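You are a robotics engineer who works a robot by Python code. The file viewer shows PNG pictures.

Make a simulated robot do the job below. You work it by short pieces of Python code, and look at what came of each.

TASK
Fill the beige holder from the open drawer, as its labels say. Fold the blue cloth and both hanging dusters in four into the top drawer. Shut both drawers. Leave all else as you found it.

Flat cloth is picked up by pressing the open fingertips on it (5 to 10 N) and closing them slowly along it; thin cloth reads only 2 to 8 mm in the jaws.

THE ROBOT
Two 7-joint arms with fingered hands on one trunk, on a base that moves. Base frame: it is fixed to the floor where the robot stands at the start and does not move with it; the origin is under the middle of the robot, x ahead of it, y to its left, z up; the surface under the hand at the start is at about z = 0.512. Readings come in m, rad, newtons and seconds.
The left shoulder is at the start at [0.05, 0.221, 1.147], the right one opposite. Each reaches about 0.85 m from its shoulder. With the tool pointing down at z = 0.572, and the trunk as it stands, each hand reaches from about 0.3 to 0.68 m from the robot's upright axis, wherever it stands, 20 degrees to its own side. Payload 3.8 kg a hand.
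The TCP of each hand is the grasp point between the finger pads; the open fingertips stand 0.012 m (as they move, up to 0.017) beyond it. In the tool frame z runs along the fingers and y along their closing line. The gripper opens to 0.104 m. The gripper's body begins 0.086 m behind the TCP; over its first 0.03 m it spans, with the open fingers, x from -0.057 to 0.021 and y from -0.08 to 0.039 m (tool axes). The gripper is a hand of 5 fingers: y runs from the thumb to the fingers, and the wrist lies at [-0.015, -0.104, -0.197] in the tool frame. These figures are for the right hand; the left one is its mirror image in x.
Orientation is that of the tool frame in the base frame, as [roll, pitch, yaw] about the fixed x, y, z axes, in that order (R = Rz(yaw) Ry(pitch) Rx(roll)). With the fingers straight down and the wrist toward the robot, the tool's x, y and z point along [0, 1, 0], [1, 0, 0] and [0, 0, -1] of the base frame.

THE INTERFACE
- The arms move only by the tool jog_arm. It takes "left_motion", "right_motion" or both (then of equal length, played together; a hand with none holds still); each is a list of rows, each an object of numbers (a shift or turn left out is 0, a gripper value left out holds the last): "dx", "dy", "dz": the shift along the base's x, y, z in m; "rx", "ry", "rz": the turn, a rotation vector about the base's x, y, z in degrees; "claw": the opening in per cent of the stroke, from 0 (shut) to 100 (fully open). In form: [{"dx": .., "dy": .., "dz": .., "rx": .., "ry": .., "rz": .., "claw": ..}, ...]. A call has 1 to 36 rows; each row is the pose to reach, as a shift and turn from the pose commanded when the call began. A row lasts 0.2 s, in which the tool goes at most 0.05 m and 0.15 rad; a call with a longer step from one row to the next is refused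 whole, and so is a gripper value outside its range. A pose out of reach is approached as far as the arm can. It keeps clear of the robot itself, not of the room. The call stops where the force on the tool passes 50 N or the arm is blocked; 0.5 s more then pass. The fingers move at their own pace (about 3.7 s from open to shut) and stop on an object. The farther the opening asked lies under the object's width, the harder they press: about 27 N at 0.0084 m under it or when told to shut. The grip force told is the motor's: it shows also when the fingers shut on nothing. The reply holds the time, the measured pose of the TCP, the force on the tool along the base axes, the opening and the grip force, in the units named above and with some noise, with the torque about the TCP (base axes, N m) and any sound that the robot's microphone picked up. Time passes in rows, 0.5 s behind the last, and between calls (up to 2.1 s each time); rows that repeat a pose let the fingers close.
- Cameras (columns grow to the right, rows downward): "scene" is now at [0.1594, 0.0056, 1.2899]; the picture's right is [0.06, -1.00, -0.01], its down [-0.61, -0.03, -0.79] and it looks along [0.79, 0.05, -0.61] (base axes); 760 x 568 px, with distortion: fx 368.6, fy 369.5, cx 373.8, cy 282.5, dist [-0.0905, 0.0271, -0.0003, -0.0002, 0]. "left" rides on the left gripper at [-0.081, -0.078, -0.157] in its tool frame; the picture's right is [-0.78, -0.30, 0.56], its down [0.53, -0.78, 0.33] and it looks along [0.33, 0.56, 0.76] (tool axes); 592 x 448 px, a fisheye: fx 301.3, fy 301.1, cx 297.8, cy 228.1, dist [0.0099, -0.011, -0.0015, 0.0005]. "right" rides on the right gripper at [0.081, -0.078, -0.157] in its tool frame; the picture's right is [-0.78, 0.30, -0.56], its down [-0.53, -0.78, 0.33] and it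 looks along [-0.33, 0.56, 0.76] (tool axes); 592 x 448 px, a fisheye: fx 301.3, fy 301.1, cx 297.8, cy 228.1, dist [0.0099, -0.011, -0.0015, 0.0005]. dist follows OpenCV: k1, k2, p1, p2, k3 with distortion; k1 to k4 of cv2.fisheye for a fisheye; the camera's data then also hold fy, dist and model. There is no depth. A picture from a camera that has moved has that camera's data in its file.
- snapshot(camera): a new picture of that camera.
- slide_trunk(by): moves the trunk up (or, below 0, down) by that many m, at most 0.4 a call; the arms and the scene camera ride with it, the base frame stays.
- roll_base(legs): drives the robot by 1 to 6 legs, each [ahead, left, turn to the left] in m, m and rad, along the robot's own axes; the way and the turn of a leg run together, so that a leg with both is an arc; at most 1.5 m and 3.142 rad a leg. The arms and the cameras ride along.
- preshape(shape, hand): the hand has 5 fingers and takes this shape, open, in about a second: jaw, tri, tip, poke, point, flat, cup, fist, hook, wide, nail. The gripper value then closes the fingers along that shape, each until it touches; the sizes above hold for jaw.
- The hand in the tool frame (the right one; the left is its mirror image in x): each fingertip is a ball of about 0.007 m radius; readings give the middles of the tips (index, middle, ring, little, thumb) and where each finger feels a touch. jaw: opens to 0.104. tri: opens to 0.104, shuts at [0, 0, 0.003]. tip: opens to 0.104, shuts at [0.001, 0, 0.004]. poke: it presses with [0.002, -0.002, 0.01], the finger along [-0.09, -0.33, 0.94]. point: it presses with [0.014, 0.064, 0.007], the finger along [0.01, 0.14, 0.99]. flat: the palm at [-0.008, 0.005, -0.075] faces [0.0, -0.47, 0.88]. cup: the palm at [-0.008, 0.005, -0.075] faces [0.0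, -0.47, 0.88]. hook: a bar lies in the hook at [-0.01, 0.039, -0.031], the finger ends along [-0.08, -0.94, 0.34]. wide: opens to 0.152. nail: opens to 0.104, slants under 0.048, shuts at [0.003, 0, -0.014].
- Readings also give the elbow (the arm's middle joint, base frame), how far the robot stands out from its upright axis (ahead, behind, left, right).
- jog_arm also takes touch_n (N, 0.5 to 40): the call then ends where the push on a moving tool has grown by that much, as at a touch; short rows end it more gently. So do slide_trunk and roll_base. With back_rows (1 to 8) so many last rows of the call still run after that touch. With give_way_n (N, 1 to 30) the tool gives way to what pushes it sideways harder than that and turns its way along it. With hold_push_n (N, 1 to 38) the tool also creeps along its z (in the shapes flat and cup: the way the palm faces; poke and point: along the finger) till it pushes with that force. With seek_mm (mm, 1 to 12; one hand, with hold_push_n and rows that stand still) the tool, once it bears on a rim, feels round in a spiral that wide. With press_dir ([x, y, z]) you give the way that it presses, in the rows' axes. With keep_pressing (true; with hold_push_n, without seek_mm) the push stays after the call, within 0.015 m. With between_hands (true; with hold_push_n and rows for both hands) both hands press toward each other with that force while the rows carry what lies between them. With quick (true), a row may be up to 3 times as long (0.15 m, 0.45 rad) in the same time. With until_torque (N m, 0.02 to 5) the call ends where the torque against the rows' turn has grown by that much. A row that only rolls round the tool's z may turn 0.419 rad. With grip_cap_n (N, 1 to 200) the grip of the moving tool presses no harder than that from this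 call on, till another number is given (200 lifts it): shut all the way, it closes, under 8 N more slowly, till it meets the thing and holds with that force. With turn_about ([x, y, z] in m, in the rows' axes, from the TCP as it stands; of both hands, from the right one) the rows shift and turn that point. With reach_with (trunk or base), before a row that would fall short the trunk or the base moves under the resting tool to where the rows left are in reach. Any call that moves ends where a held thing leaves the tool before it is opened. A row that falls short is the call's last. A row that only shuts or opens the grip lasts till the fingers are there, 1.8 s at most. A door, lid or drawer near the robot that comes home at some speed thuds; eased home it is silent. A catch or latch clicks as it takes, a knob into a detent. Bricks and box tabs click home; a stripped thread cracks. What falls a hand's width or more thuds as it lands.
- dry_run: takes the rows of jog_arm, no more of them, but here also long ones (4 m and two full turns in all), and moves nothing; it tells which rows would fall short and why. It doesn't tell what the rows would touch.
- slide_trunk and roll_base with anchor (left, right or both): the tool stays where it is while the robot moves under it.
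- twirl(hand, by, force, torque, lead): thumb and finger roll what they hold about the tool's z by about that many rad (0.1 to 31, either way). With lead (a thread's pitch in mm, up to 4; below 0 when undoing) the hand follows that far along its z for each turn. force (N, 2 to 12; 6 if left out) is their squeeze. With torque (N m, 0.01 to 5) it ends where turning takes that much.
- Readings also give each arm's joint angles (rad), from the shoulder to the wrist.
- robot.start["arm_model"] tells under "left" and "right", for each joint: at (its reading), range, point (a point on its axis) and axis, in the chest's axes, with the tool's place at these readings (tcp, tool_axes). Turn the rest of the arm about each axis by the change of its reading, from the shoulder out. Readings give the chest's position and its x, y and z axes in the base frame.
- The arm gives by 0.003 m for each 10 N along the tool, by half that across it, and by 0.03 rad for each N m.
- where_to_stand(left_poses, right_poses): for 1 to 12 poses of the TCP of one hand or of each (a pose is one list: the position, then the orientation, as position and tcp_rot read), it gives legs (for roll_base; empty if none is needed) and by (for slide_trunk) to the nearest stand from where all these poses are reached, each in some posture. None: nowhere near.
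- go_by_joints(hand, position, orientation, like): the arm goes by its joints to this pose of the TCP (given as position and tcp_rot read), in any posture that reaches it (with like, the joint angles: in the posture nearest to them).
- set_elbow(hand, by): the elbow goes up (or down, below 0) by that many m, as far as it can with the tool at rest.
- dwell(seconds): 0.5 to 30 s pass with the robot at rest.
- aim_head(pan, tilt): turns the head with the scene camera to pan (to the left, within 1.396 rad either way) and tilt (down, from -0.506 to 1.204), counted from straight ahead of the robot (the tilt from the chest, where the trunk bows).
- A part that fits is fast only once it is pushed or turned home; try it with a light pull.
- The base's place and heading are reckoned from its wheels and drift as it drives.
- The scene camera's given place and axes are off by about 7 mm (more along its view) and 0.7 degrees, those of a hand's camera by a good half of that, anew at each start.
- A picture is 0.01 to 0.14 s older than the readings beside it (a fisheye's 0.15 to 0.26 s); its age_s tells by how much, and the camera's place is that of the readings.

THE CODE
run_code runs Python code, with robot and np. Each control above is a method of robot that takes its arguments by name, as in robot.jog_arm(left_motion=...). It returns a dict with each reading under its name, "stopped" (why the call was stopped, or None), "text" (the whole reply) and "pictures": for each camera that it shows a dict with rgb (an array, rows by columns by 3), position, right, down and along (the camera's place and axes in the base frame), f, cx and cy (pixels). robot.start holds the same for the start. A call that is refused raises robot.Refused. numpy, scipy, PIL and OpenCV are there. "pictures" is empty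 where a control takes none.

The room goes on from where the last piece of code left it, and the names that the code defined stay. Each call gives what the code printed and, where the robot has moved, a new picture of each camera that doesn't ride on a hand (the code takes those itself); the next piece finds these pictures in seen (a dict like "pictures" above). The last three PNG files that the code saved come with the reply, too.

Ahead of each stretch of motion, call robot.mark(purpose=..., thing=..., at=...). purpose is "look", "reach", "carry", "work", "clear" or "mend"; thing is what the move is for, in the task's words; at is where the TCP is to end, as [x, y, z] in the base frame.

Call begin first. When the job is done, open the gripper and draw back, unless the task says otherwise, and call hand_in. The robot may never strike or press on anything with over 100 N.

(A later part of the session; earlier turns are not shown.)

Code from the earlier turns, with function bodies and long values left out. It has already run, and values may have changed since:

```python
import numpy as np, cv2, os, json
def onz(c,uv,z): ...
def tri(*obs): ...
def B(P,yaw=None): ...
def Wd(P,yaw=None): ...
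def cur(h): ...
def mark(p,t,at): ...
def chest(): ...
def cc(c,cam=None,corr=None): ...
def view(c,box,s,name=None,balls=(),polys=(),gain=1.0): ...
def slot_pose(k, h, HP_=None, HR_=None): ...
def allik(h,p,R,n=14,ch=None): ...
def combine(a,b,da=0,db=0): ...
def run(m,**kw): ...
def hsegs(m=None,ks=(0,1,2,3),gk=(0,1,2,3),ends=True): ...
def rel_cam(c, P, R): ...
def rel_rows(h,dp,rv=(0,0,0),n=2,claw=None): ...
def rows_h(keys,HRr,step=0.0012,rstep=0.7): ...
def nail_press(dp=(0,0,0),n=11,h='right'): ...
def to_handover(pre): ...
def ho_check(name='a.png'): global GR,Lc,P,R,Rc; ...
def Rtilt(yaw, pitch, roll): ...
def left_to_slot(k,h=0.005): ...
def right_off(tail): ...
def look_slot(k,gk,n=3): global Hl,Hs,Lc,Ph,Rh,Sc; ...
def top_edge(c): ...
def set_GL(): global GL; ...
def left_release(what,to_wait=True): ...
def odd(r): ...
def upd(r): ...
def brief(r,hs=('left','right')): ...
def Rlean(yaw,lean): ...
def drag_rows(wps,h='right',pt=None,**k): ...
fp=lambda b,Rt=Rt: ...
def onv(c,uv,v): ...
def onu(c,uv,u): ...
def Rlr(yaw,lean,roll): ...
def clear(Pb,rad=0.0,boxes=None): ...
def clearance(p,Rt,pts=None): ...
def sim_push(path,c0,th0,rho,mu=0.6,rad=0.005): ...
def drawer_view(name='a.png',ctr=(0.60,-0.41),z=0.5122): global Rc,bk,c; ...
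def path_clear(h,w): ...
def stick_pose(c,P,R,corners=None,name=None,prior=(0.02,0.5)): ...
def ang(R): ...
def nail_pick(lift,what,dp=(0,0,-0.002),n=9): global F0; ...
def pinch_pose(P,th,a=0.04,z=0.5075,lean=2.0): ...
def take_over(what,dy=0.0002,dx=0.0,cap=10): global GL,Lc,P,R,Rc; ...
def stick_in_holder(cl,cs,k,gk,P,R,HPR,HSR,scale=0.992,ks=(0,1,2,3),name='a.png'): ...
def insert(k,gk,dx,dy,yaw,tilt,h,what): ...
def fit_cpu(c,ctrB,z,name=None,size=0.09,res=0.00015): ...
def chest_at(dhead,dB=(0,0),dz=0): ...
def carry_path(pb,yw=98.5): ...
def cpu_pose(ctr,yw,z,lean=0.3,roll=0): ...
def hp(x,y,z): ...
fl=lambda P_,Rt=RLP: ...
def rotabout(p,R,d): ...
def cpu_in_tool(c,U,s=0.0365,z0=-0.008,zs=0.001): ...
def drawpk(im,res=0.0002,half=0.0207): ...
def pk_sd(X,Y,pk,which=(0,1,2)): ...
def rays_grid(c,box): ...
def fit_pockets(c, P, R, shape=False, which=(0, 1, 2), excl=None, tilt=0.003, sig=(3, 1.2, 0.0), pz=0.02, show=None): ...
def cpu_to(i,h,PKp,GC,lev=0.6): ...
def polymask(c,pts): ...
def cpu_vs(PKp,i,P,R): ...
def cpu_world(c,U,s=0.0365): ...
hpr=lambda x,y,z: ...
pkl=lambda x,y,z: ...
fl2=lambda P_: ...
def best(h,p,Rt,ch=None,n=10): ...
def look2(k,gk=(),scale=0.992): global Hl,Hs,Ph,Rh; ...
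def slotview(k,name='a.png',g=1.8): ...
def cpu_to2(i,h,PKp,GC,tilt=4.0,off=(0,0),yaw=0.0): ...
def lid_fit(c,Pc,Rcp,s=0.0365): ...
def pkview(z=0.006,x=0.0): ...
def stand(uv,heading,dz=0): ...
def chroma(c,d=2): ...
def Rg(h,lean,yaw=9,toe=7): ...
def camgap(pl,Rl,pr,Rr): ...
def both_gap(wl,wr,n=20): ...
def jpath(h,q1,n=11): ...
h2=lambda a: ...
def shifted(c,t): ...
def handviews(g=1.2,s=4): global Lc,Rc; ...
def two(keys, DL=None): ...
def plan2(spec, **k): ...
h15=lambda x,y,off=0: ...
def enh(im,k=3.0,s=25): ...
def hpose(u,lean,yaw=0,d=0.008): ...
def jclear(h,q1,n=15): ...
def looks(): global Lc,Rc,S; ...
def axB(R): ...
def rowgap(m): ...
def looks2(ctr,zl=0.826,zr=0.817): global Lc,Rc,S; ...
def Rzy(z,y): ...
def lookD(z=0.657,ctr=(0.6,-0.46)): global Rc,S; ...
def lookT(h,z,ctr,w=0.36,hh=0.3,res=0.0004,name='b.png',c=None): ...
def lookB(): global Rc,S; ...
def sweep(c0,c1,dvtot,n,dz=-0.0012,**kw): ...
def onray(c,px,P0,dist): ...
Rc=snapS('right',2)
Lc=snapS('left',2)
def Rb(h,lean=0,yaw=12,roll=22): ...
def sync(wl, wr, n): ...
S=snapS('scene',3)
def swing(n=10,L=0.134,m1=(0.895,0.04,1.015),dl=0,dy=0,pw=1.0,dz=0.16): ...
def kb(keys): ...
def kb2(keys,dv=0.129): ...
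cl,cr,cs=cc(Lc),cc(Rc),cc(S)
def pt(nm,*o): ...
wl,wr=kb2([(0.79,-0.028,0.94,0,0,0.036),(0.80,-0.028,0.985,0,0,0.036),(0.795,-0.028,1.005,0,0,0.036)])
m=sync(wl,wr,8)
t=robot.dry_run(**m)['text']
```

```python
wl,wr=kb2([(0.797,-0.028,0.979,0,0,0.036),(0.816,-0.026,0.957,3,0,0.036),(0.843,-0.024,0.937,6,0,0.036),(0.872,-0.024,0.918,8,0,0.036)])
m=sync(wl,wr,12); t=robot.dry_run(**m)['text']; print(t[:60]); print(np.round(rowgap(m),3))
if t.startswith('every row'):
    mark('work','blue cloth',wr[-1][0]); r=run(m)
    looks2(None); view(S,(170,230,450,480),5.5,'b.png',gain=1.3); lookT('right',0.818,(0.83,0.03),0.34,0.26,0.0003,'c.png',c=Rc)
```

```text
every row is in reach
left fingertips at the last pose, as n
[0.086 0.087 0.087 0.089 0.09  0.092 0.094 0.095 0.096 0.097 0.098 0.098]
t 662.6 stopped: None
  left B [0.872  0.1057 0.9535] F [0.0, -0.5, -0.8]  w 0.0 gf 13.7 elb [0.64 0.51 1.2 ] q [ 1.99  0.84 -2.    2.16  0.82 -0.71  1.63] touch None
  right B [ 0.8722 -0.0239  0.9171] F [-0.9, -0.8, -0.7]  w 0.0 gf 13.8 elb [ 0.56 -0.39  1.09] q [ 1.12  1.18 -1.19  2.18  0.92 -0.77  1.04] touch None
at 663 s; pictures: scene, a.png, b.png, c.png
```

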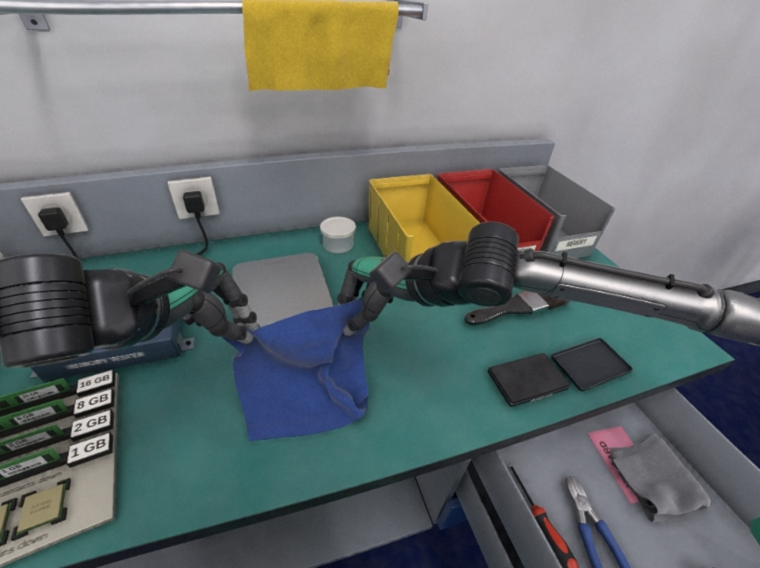

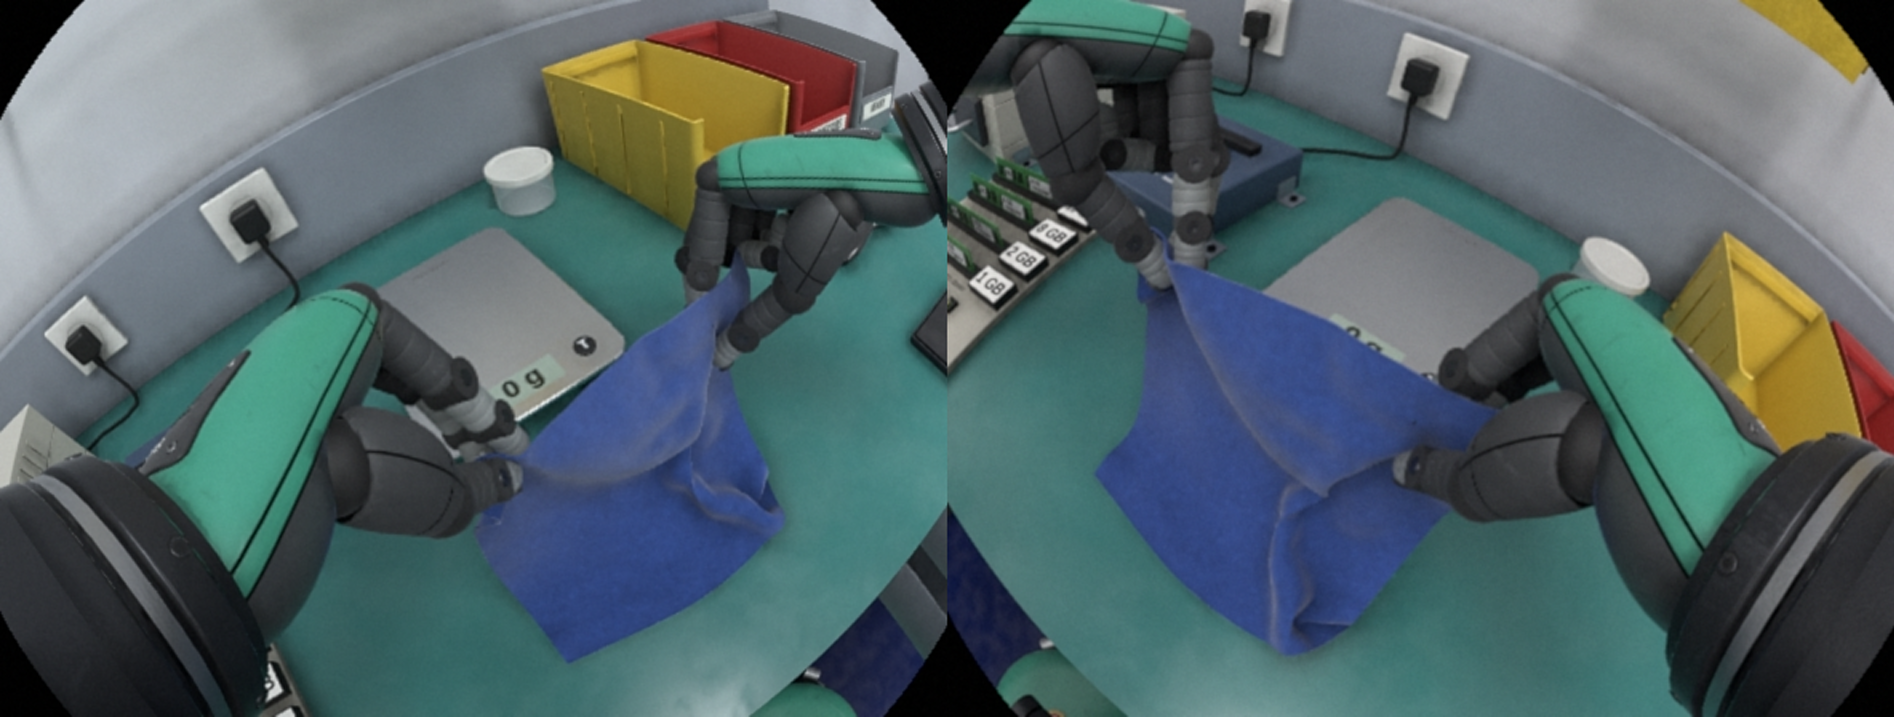

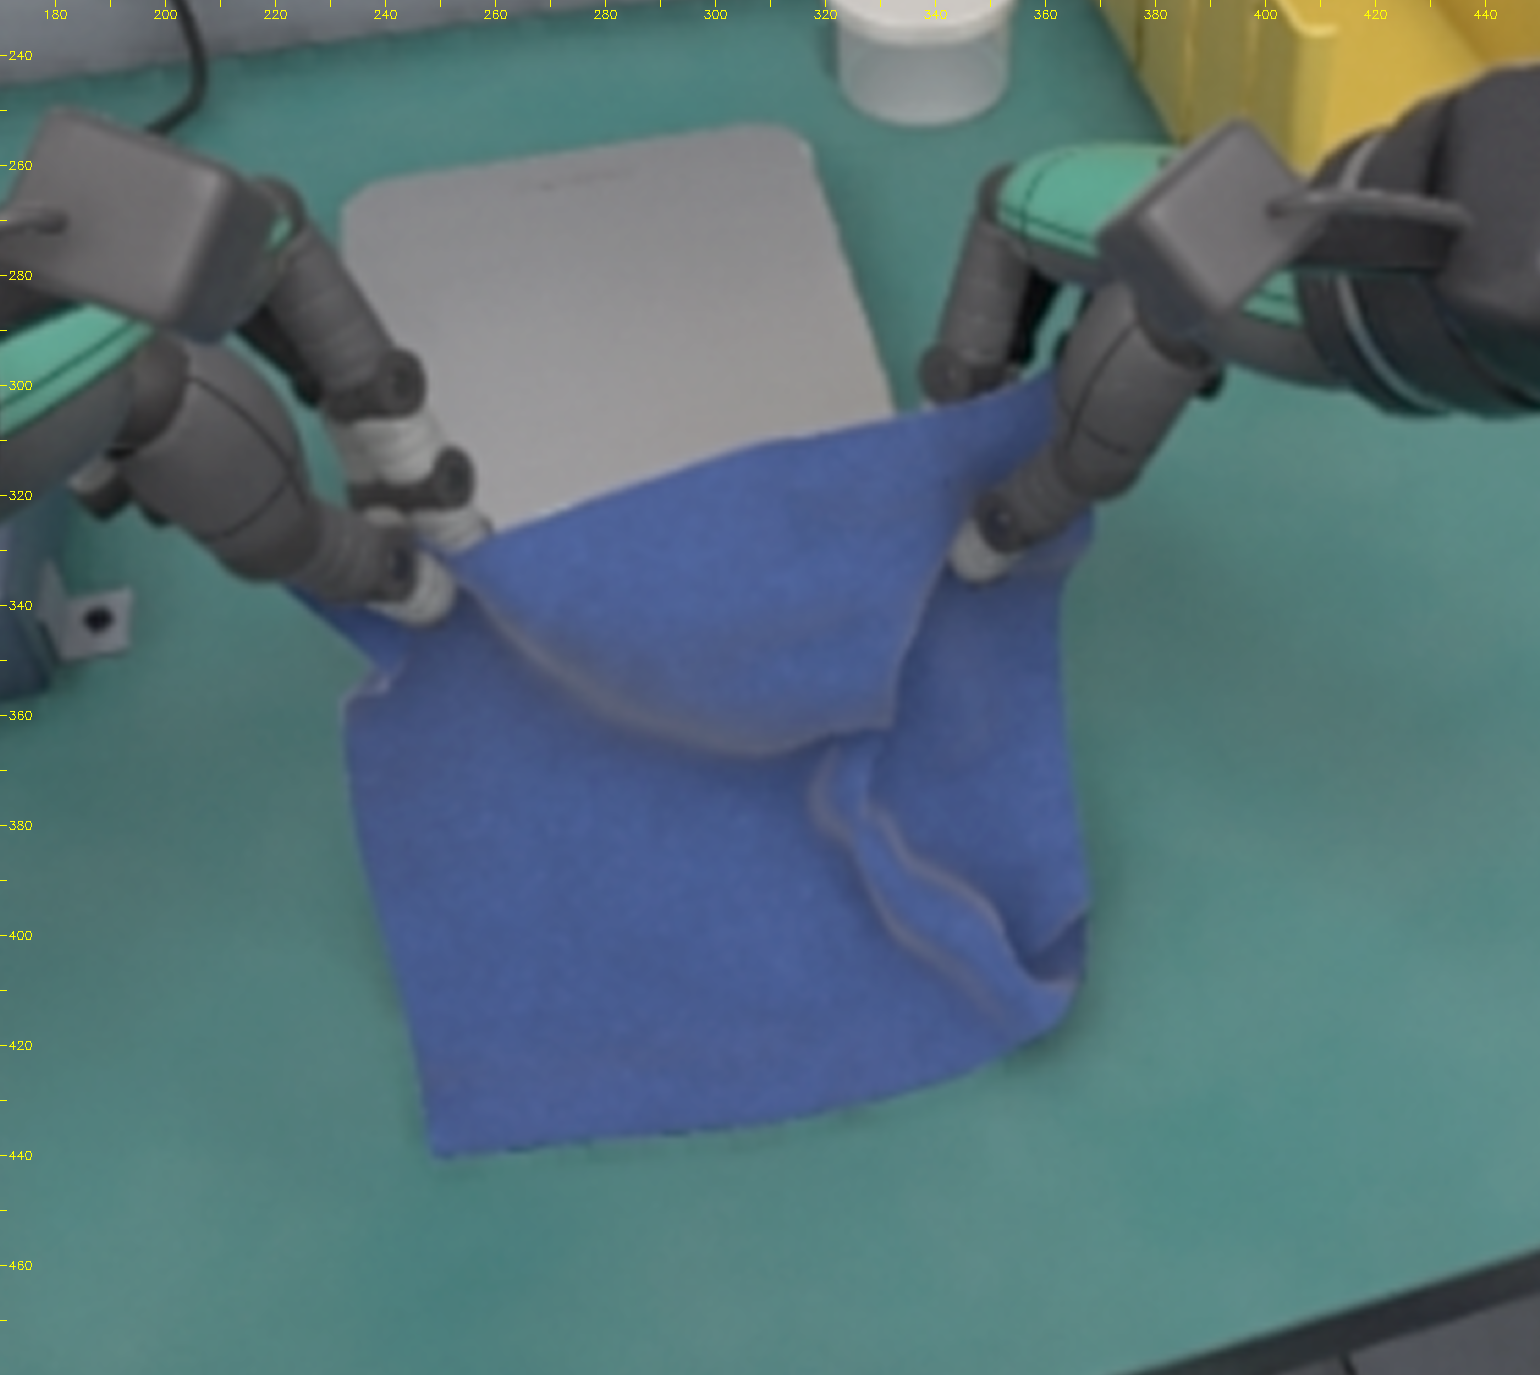

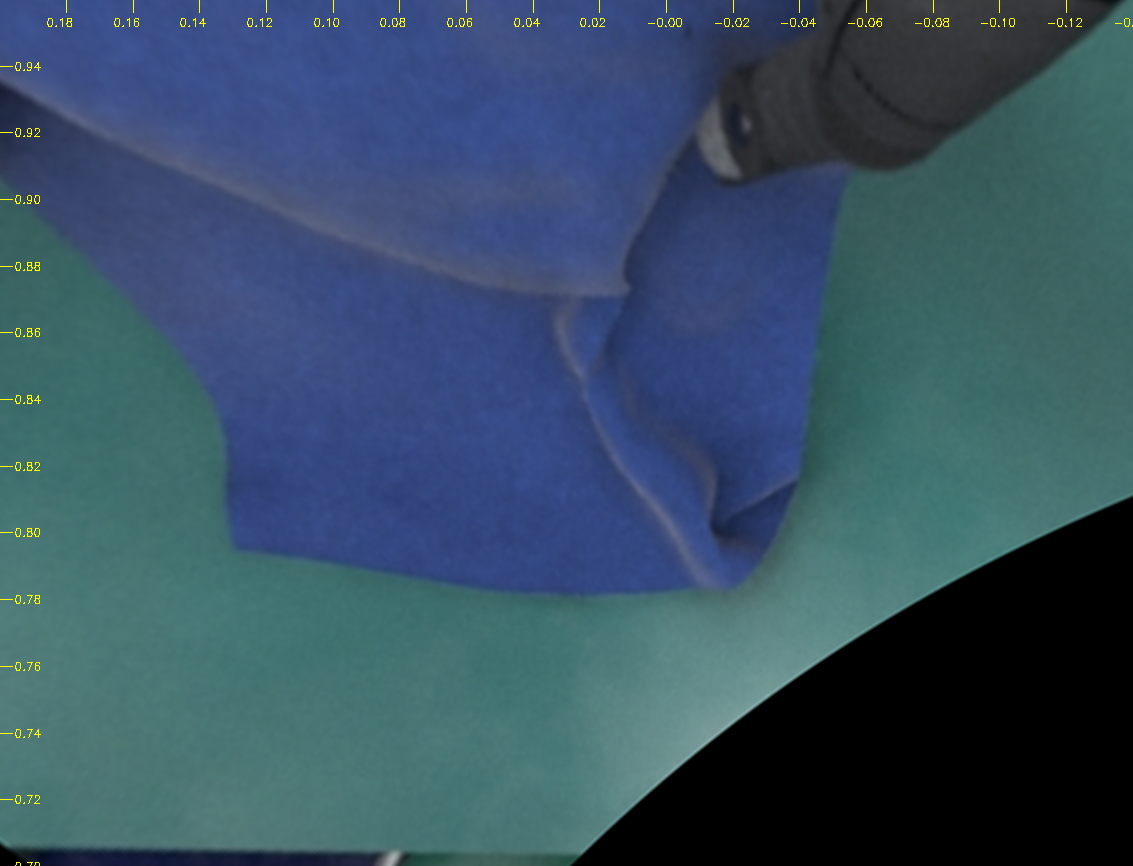

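```python
def kb3(keys):
    wl=[];wr=[]
    for (u,v,z,lean,du,dz,sp) in keys:
        b=np.array([u,v,z]); d=np.sqrt(sp**2-du**2-(dz-0.005)**2)
        wr.append((Wd(b),Rb('right',lean))); wl.append((Wd(b+[du,d,dz]),Rb('left',lean)))
    return wl,wr
wl,wr=kb3([(0.90,-0.024,0.912,10,0,0.036,0.136),(0.93,-0.022,0.908,12,0,0.035,0.138)])
m=sync(wl,wr,7); t=robot.dry_run(**m)['text']; print(t[:60]); print(np.round(rowgap(m),3))
if t.startswith('every row'):
    mark('work','blue cloth',wr[-1][0]); r=run(m)
    looks2(None); view(S,(170,230,450,480),5.5,'b.png',gain=1.3); lookT('right',0.818,(0.86,0.03),0.34,0.26,0.0003,'c.png',c=Rc)
```

```text
every row is in reach
left fingertips at the last pose, as n
[0.099 0.101 0.103 0.104 0.106 0.107 0.108]
t 664.6 stopped: None
  left B [0.9296 0.1127 0.9427] F [-0.1, -0.5, -0.6]  w 0.0 gf 14.0 elb [0.65 0.5  1.19] q [ 1.92  0.79 -2.    1.96  0.76 -0.57  1.58] touch None
  right B [ 0.9296 -0.0217  0.9086] F [-0.8, -0.2, -0.3]  w 0.0 gf 13.4 elb [ 0.58 -0.37  1.07] q [ 1.12  1.05 -1.19  1.98  0.9  -0.68  0.94] touch None
at 665 s; pictures: scene, a.png, b.png, c.png
```

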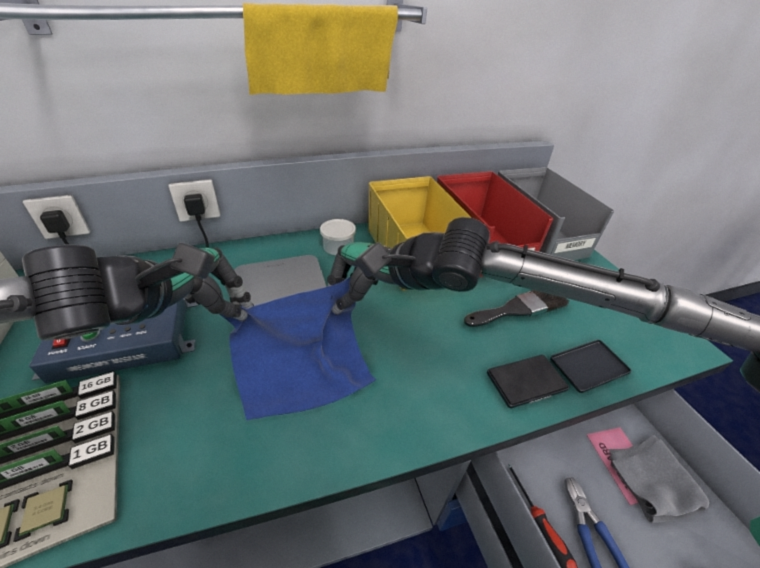

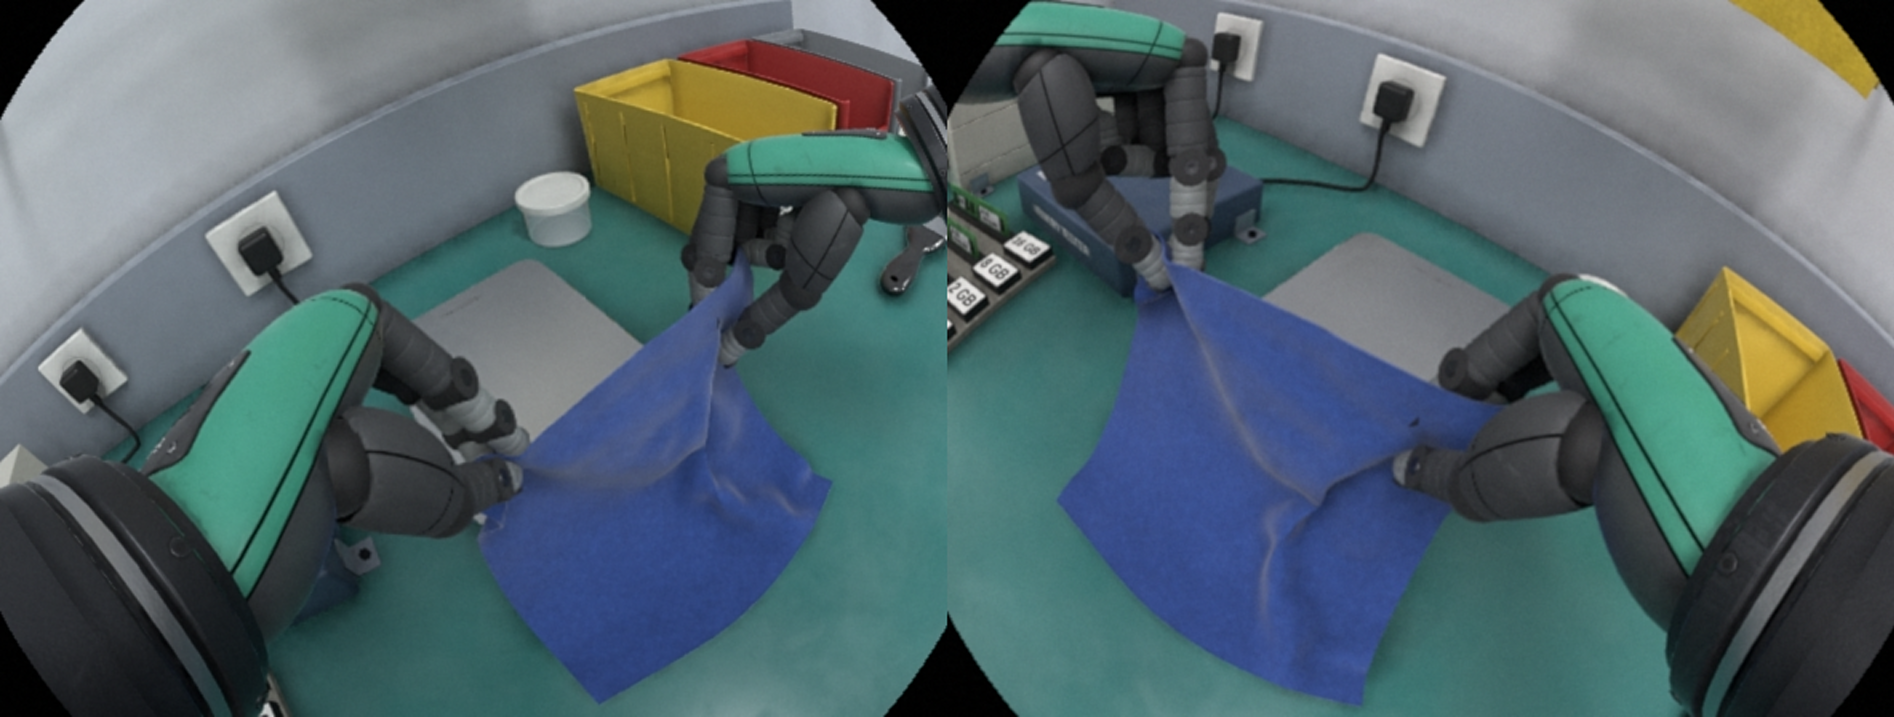

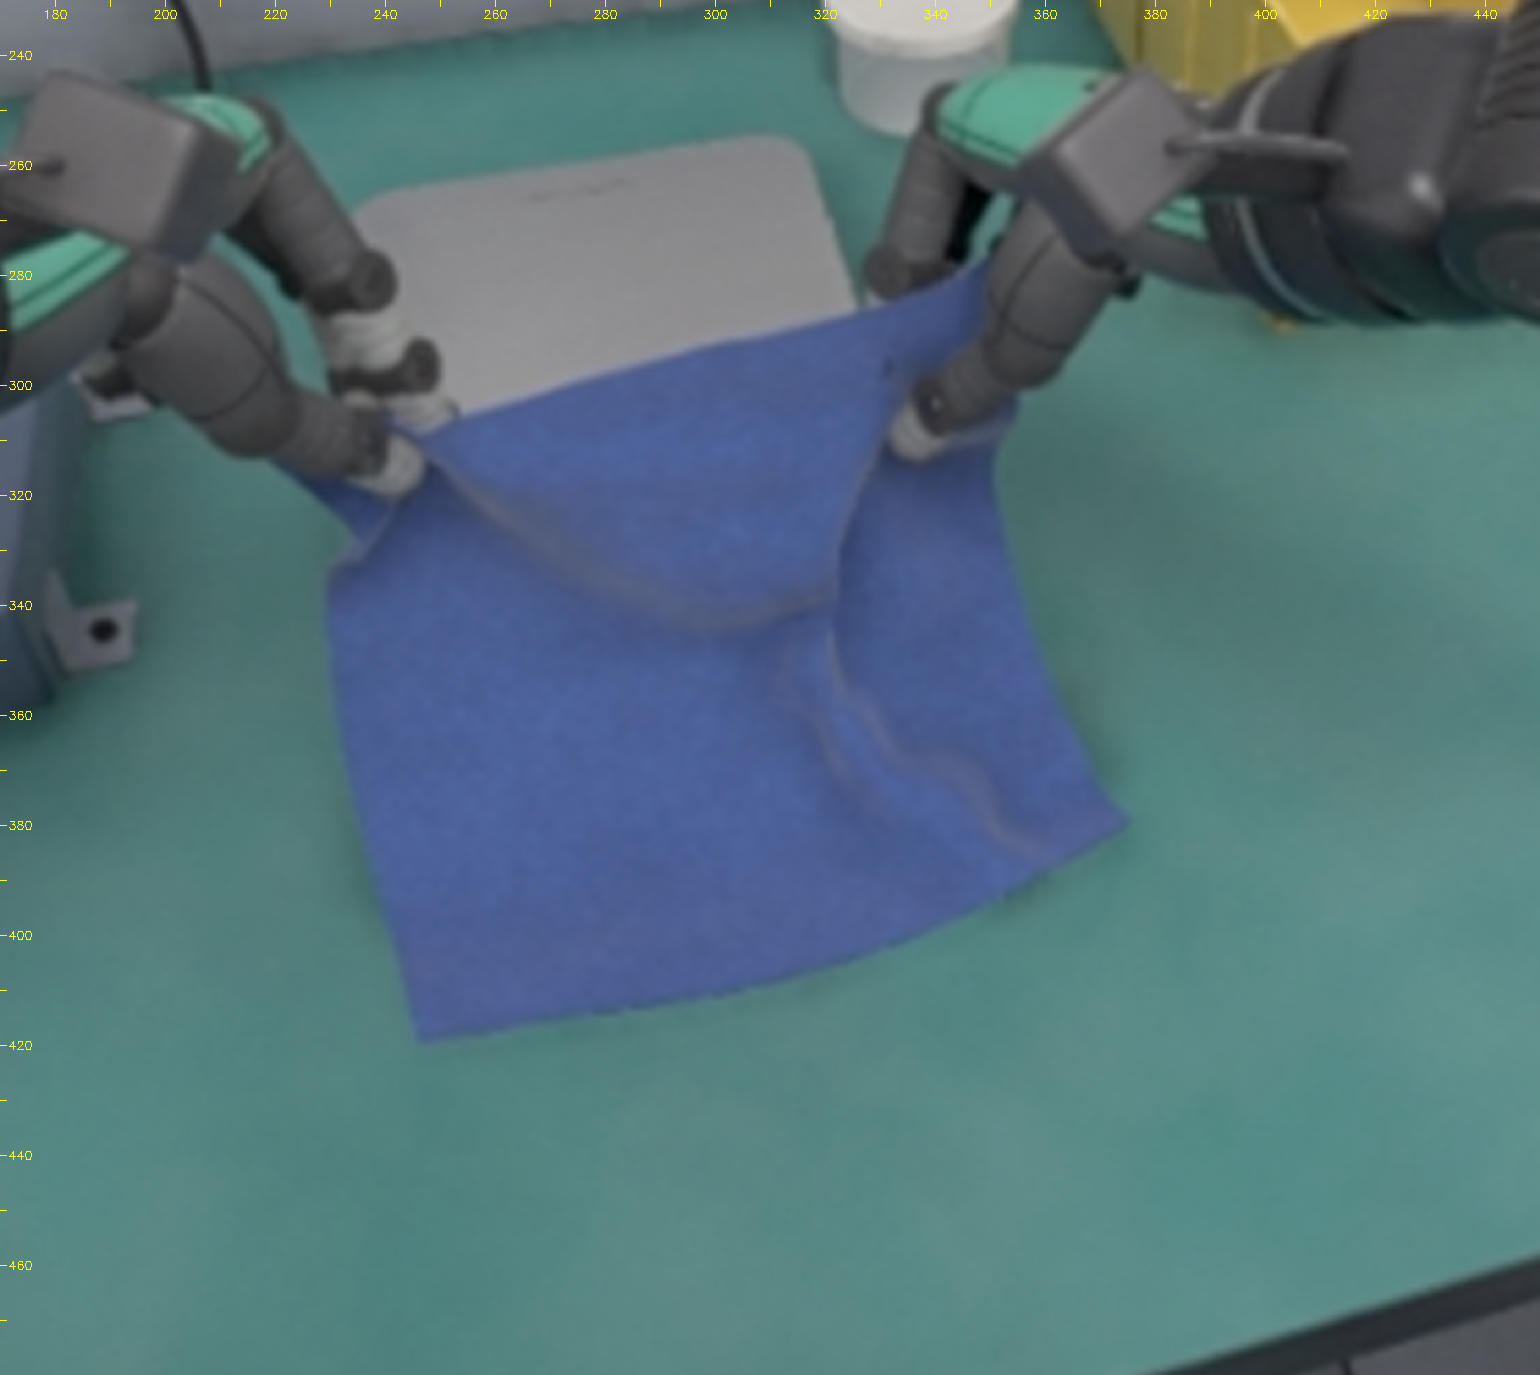

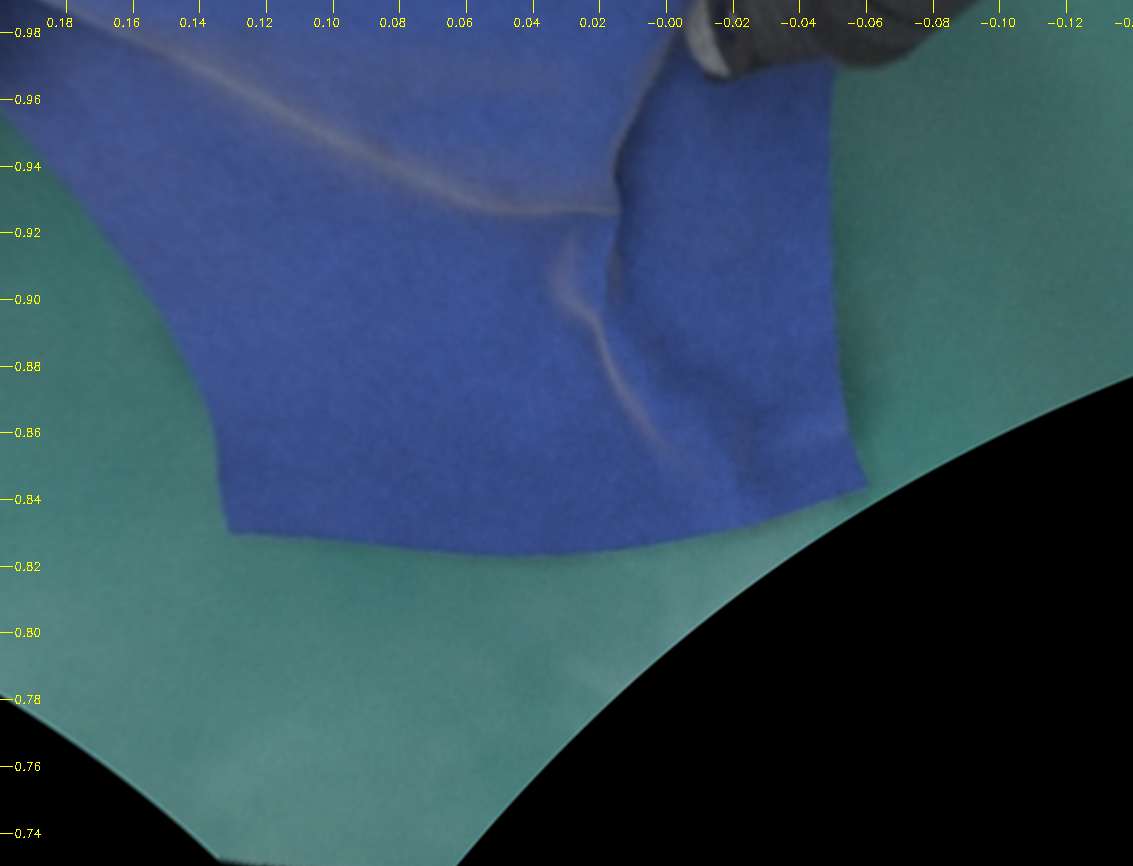

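```python
wl,wr=kb3([(0.93,-0.026,0.885,14,0,0.036,0.139),(0.918,-0.029,0.87,18,-0.008,0.035,0.14),(0.895,-0.031,0.86,24,-0.02,0.026,0.14),(0.868,-0.032,0.844,32,-0.031,0.006,0.14)])
for w in (wl,wr): print([B(p).round(3).tolist() for p,_ in w])
m=sync(wl,wr,13); t=robot.dry_run(**m)['text']; print(t); print(np.round(rowgap(m),3))
if t.startswith('every row'):
    mark('work','blue cloth',wr[-1][0]); r=run(m)
    looks2(None); view(S,(170,250,450,480),5.5,'b.png',gain=1.3); lookT('right',0.822,(0.86,0.03),0.34,0.26,0.0003,'c.png',c=Rc)
```

```text
[[0.93, 0.109, 0.921], [0.91, 0.108, 0.905], [0.875, 0.106, 0.886], [0.837, 0.105, 0.85]]
[[0.93, -0.026, 0.885], [0.918, -0.029, 0.87], [0.895, -0.031, 0.86], [0.868, -0.032, 0.844]]
every row is in reach
left fingertips at the last pose, as now bent (base frame): [[0.803, 0.252, 0.85], [0.806, 0.266, 0.845], [0.772, 0.309, 0.891], [0.771, 0.322, 0.891], [0.798, 0.26, 0.842]]
right fingertips at the last pose, as now bent (base frame): [[0.856, 0.142, 0.845], [0.866, 0.129, 0.838], [0.849, 0.077, 0.886], [0.853, 0.065, 0.885], [0.853, 0.132, 0.836]]
[0.11  0.11  0.111 0.112 0.114 0.116 0.117 0.119 0.121 0.123 0.125 0.127 0.128]
t 667.8 stopped: None
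  left B [0.8371 0.1042 0.8508] F [0.4, -1.5, -0.5]  w 0.0 gf 14.1 elb [0.61 0.53 1.07] q [ 1.29  0.93 -1.88  2.22 -0.47 -0.86  2.07] touch None
  right B [ 0.8679 -0.0326  0.8441] F [-1.5, 0.4, -1.2]  w 0.0 gf 13.8 elb [ 0.49 -0.39  1.02] q [ 0.35  1.13 -0.82  2.15 -0.29 -0.36  1.61] touch None
at 668 s; pictures: scene, a.png, b.png, c.png
```

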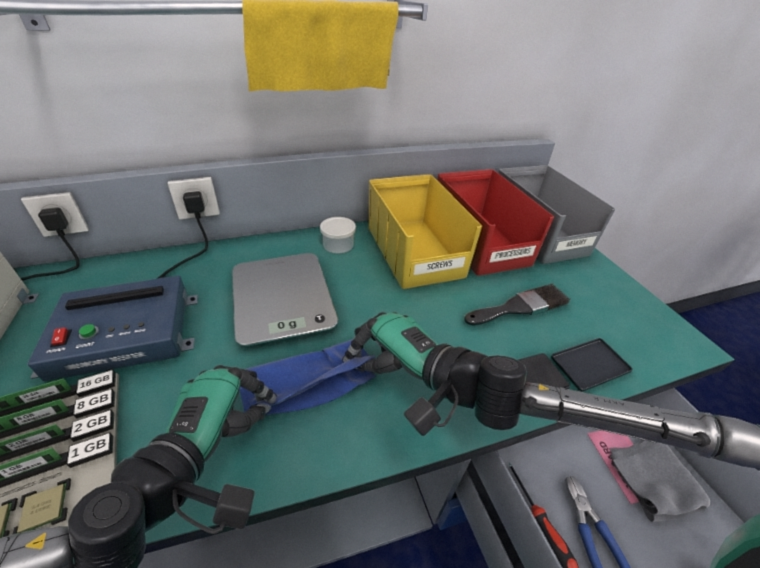

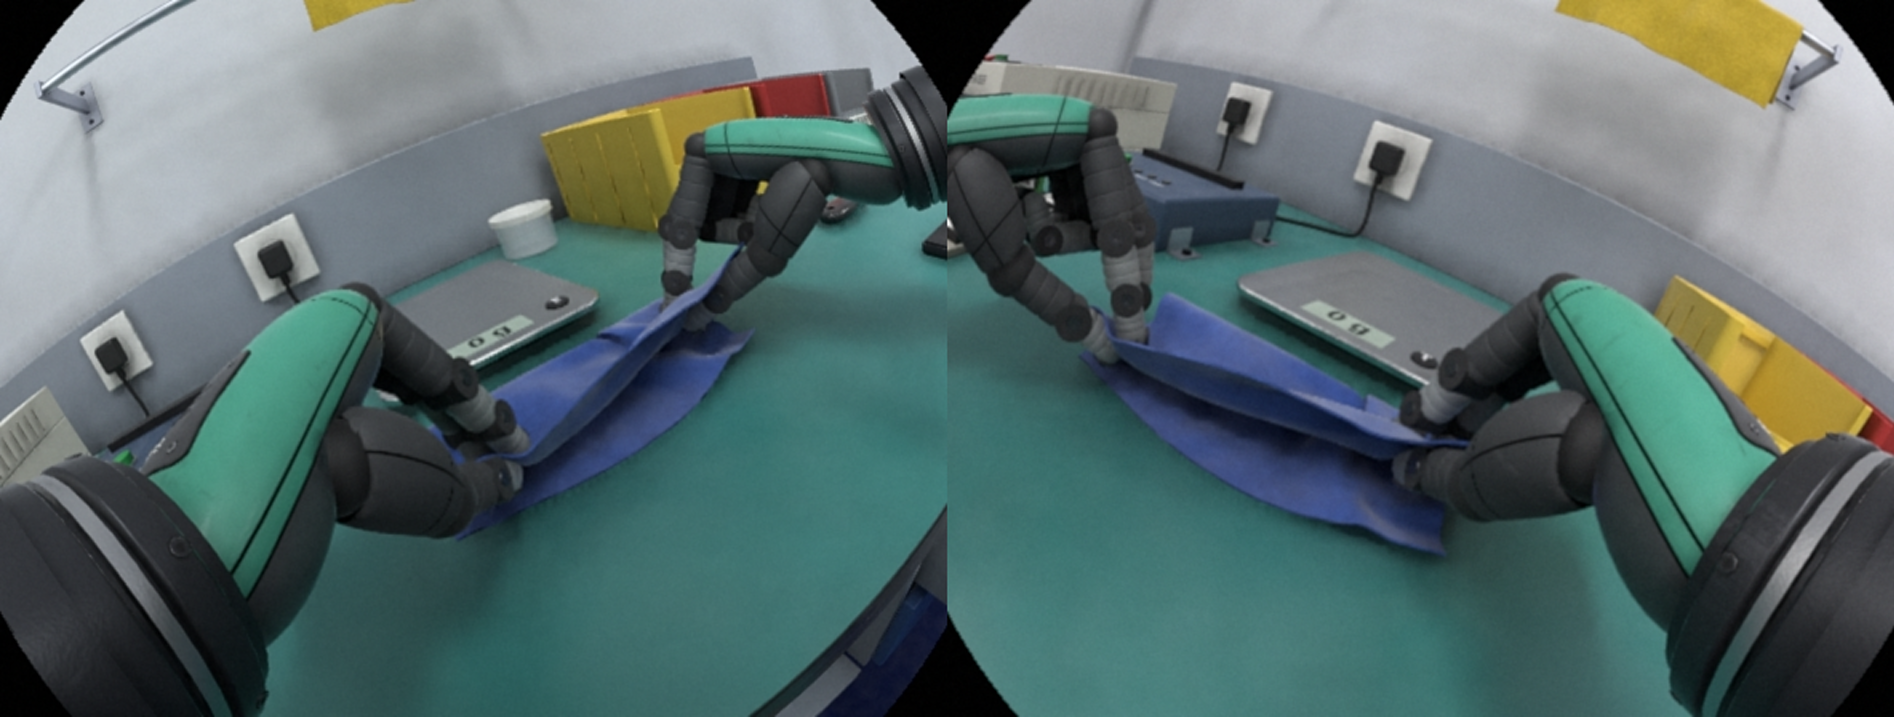

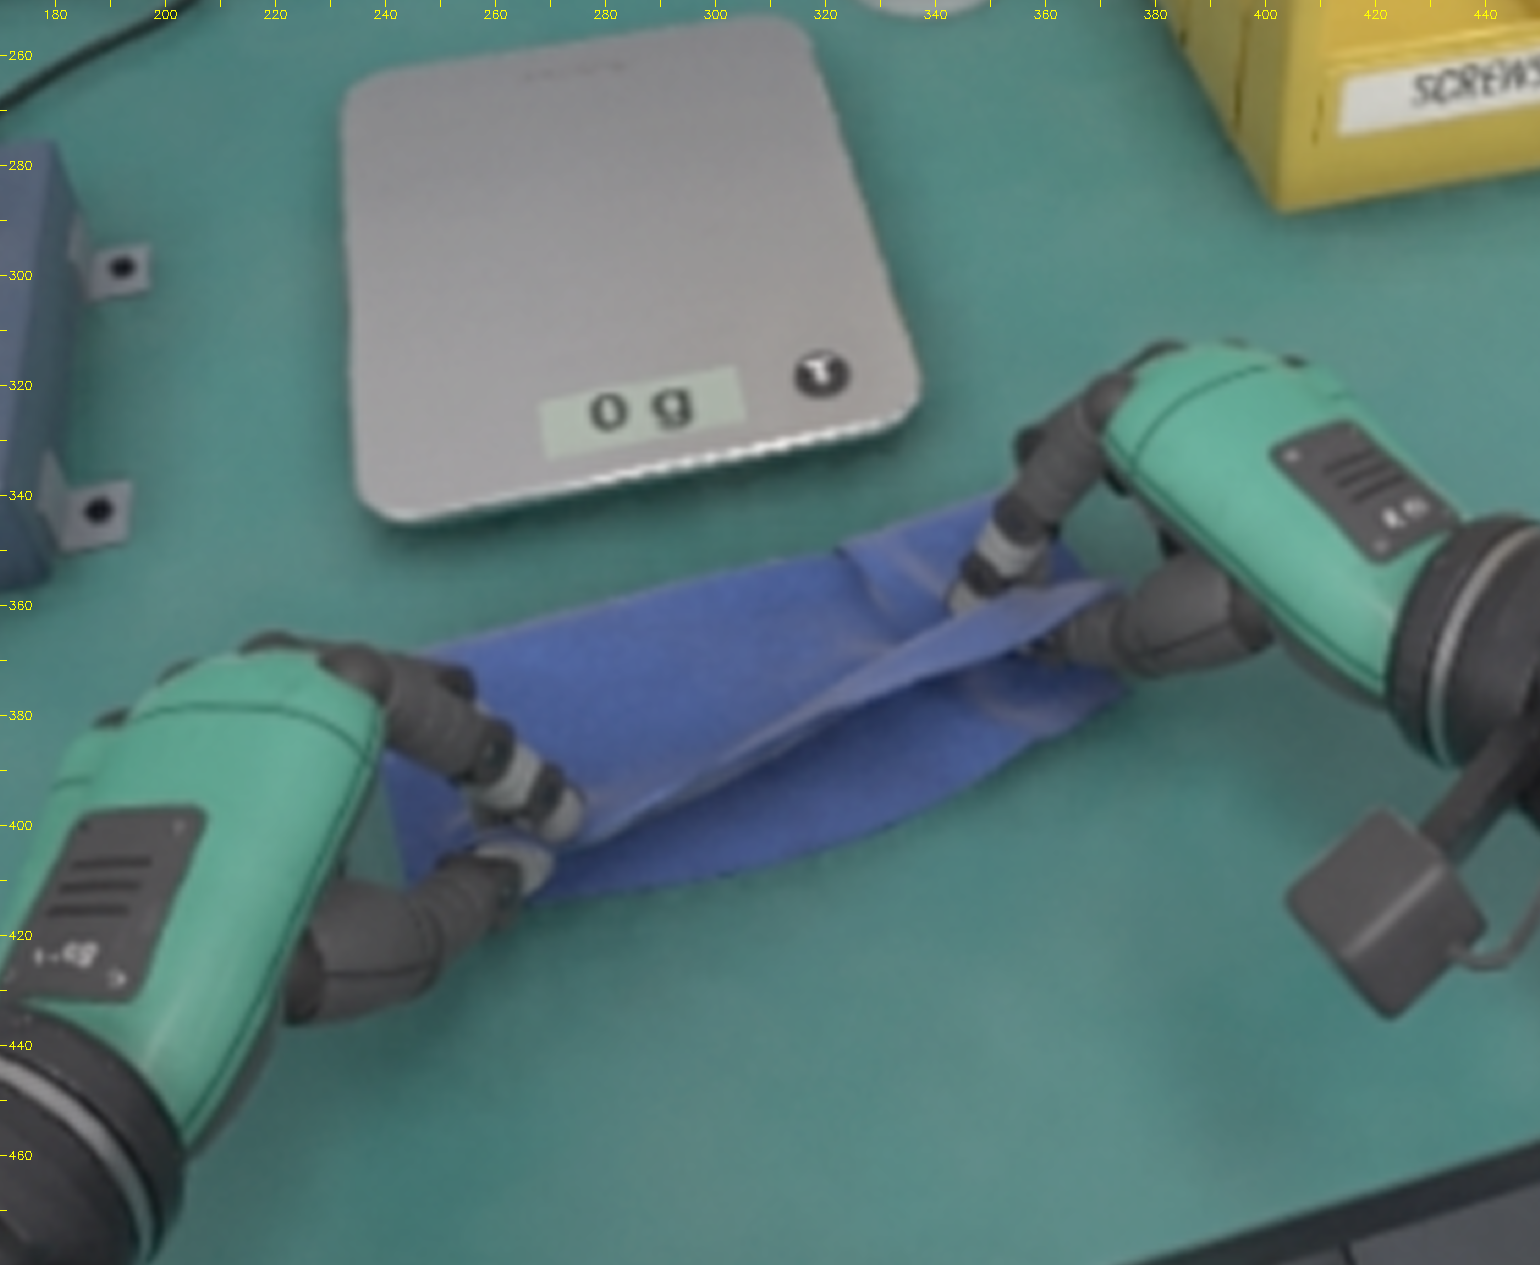

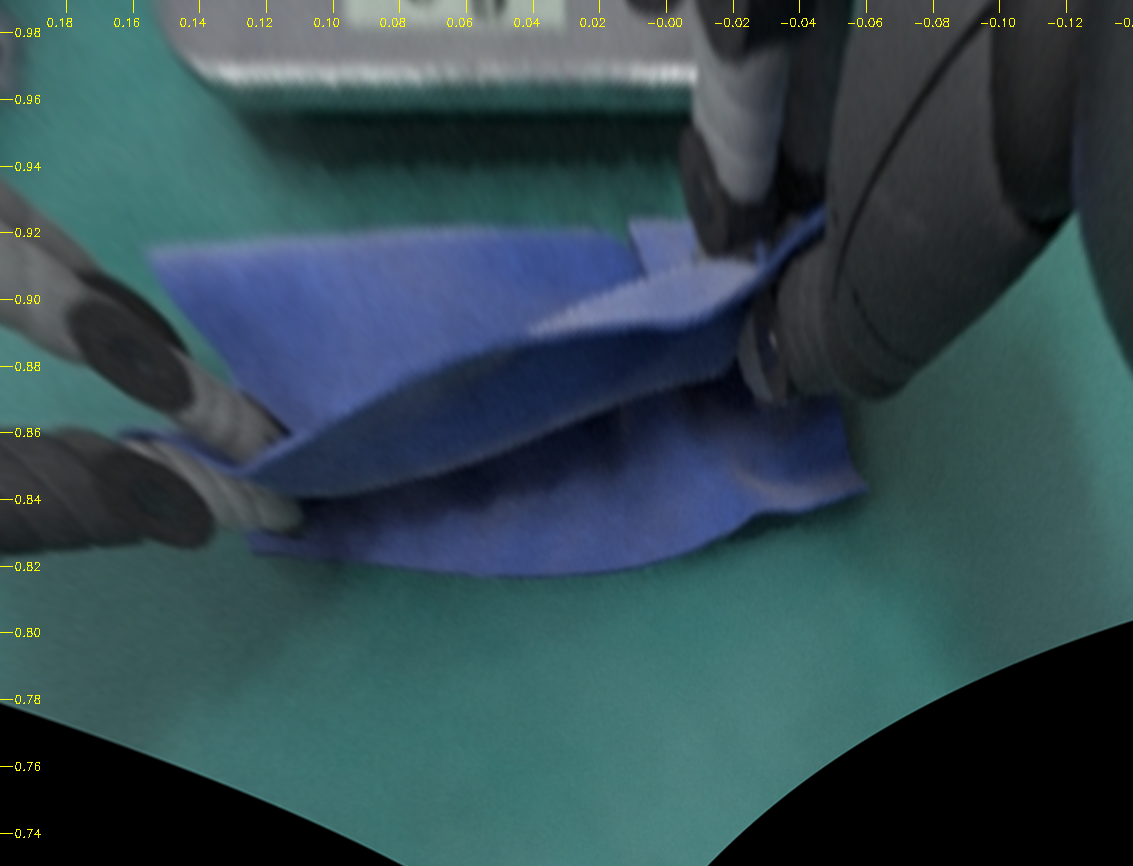

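```python
pl=B(cur('left')[0]); pr=B(cur('right')[0])
wl=[(Wd(pl+[-0.004,0,0.002]),Rb('left',38))]; wr=[(Wd(pr+[-0.007,0,0.002]),Rb('right',40))]
m=sync(wl,wr,2); mark('work','blue cloth',wr[-1][0]); r=run(m)
m={'left_motion':[{'claw':26}],'right_motion':[{'claw':26}]}; mark('clear','blue cloth',Wd(pr+[-0.09,-0.03,0.07])); r=run(m)
wl=[(Wd(pl+[-0.025,0.004,0.004]),Rb('left',40)),(Wd(pl+[-0.045,0.008,0.016]),Rb('left',38)),(Wd(pl+[-0.05,0.012,0.05]),Rb('left',25))]
wr=[(Wd(pr+[-0.035,-0.004,0.004]),Rb('right',42)),(Wd(pr+[-0.066,-0.012,0.014]),Rb('right',40)),(Wd(pr+[-0.08,-0.04,0.05]),Rb('right',25))]
m=sync(wl,wr,8); t=robot.dry_run(**m)['text']; print(t[:100]); print(np.round(rowgap(m),3))
if t.startswith('every row'):
    r=run(m)
    looks2(None); view(S,(170,280,450,480),5.5,'b.png',gain=1.3); lookT('left',0.828,(0.86,0.03),0.34,0.26,0.0003,'c.png',c=Lc)
```

```text
t 669.0 stopped: None
  left B [0.8324 0.104  0.8526] F [0.1, -1.2, -0.2]  w 0.0 gf 14.2 elb [0.6  0.53 1.05] q [ 1.21  0.93 -1.87  2.21 -0.69 -0.89  2.15] touch None
  right B [ 0.8608 -0.0325  0.8461] F [-1.2, 0.1, -1.2]  w 0.0 gf 13.8 elb [ 0.45 -0.37  0.98] q [ 0.06  1.   -0.56  2.14 -0.65 -0.26  1.74] touch None
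t 670.5 stopped: None
  left B [0.8327 0.1042 0.8525] F [0.0, -0.4, -0.3] [0.04, -0.47, -0.29] w 0.0288 gf 0.0 elb [0.6  0.53 1.05] q [ 1.21  0.93 -1.87  2.21 -0.69 -0.89  2.15] touch None
  right B [ 0.8612 -0.0323  0.8461] F [-0.9, -0.4, -1.0] [-1.02, -0.31, -0.92] w 0.0283 gf 0.1 elb [ 0.45 -0.37  0.98] q [ 0.06  1.   -0.56  2.14 -0.65 -0.26  1.74] touch None
every row is in reach
left fingertips at the last pose, as now bent (base frame): [[0.77, 0.253, 0.9
[0.136 0.139 0.143 0.147 0.152 0.161 0.167 0.171]
t 672.8 stopped: None
  left B [0.7872 0.1162 0.9005] F [-0.2, -0.3, -0.4]  w 0.0288 gf 0.3 elb [0.59 0.55 1.1 ] q [ 1.43  1.07 -1.88  2.48 -0.14 -0.92  1.9 ] touch None
  right B [ 0.7879 -0.073   0.8941] F [-1.0, -0.5, -0.7]  w 0.0283 gf 0.1 elb [ 0.49 -0.42  1.2 ] q [-0.33  1.8  -0.2   2.48 -0.59 -0.49  2.35] touch None
at 673 s; pictures: scene, a.png, b.png, c.png
```

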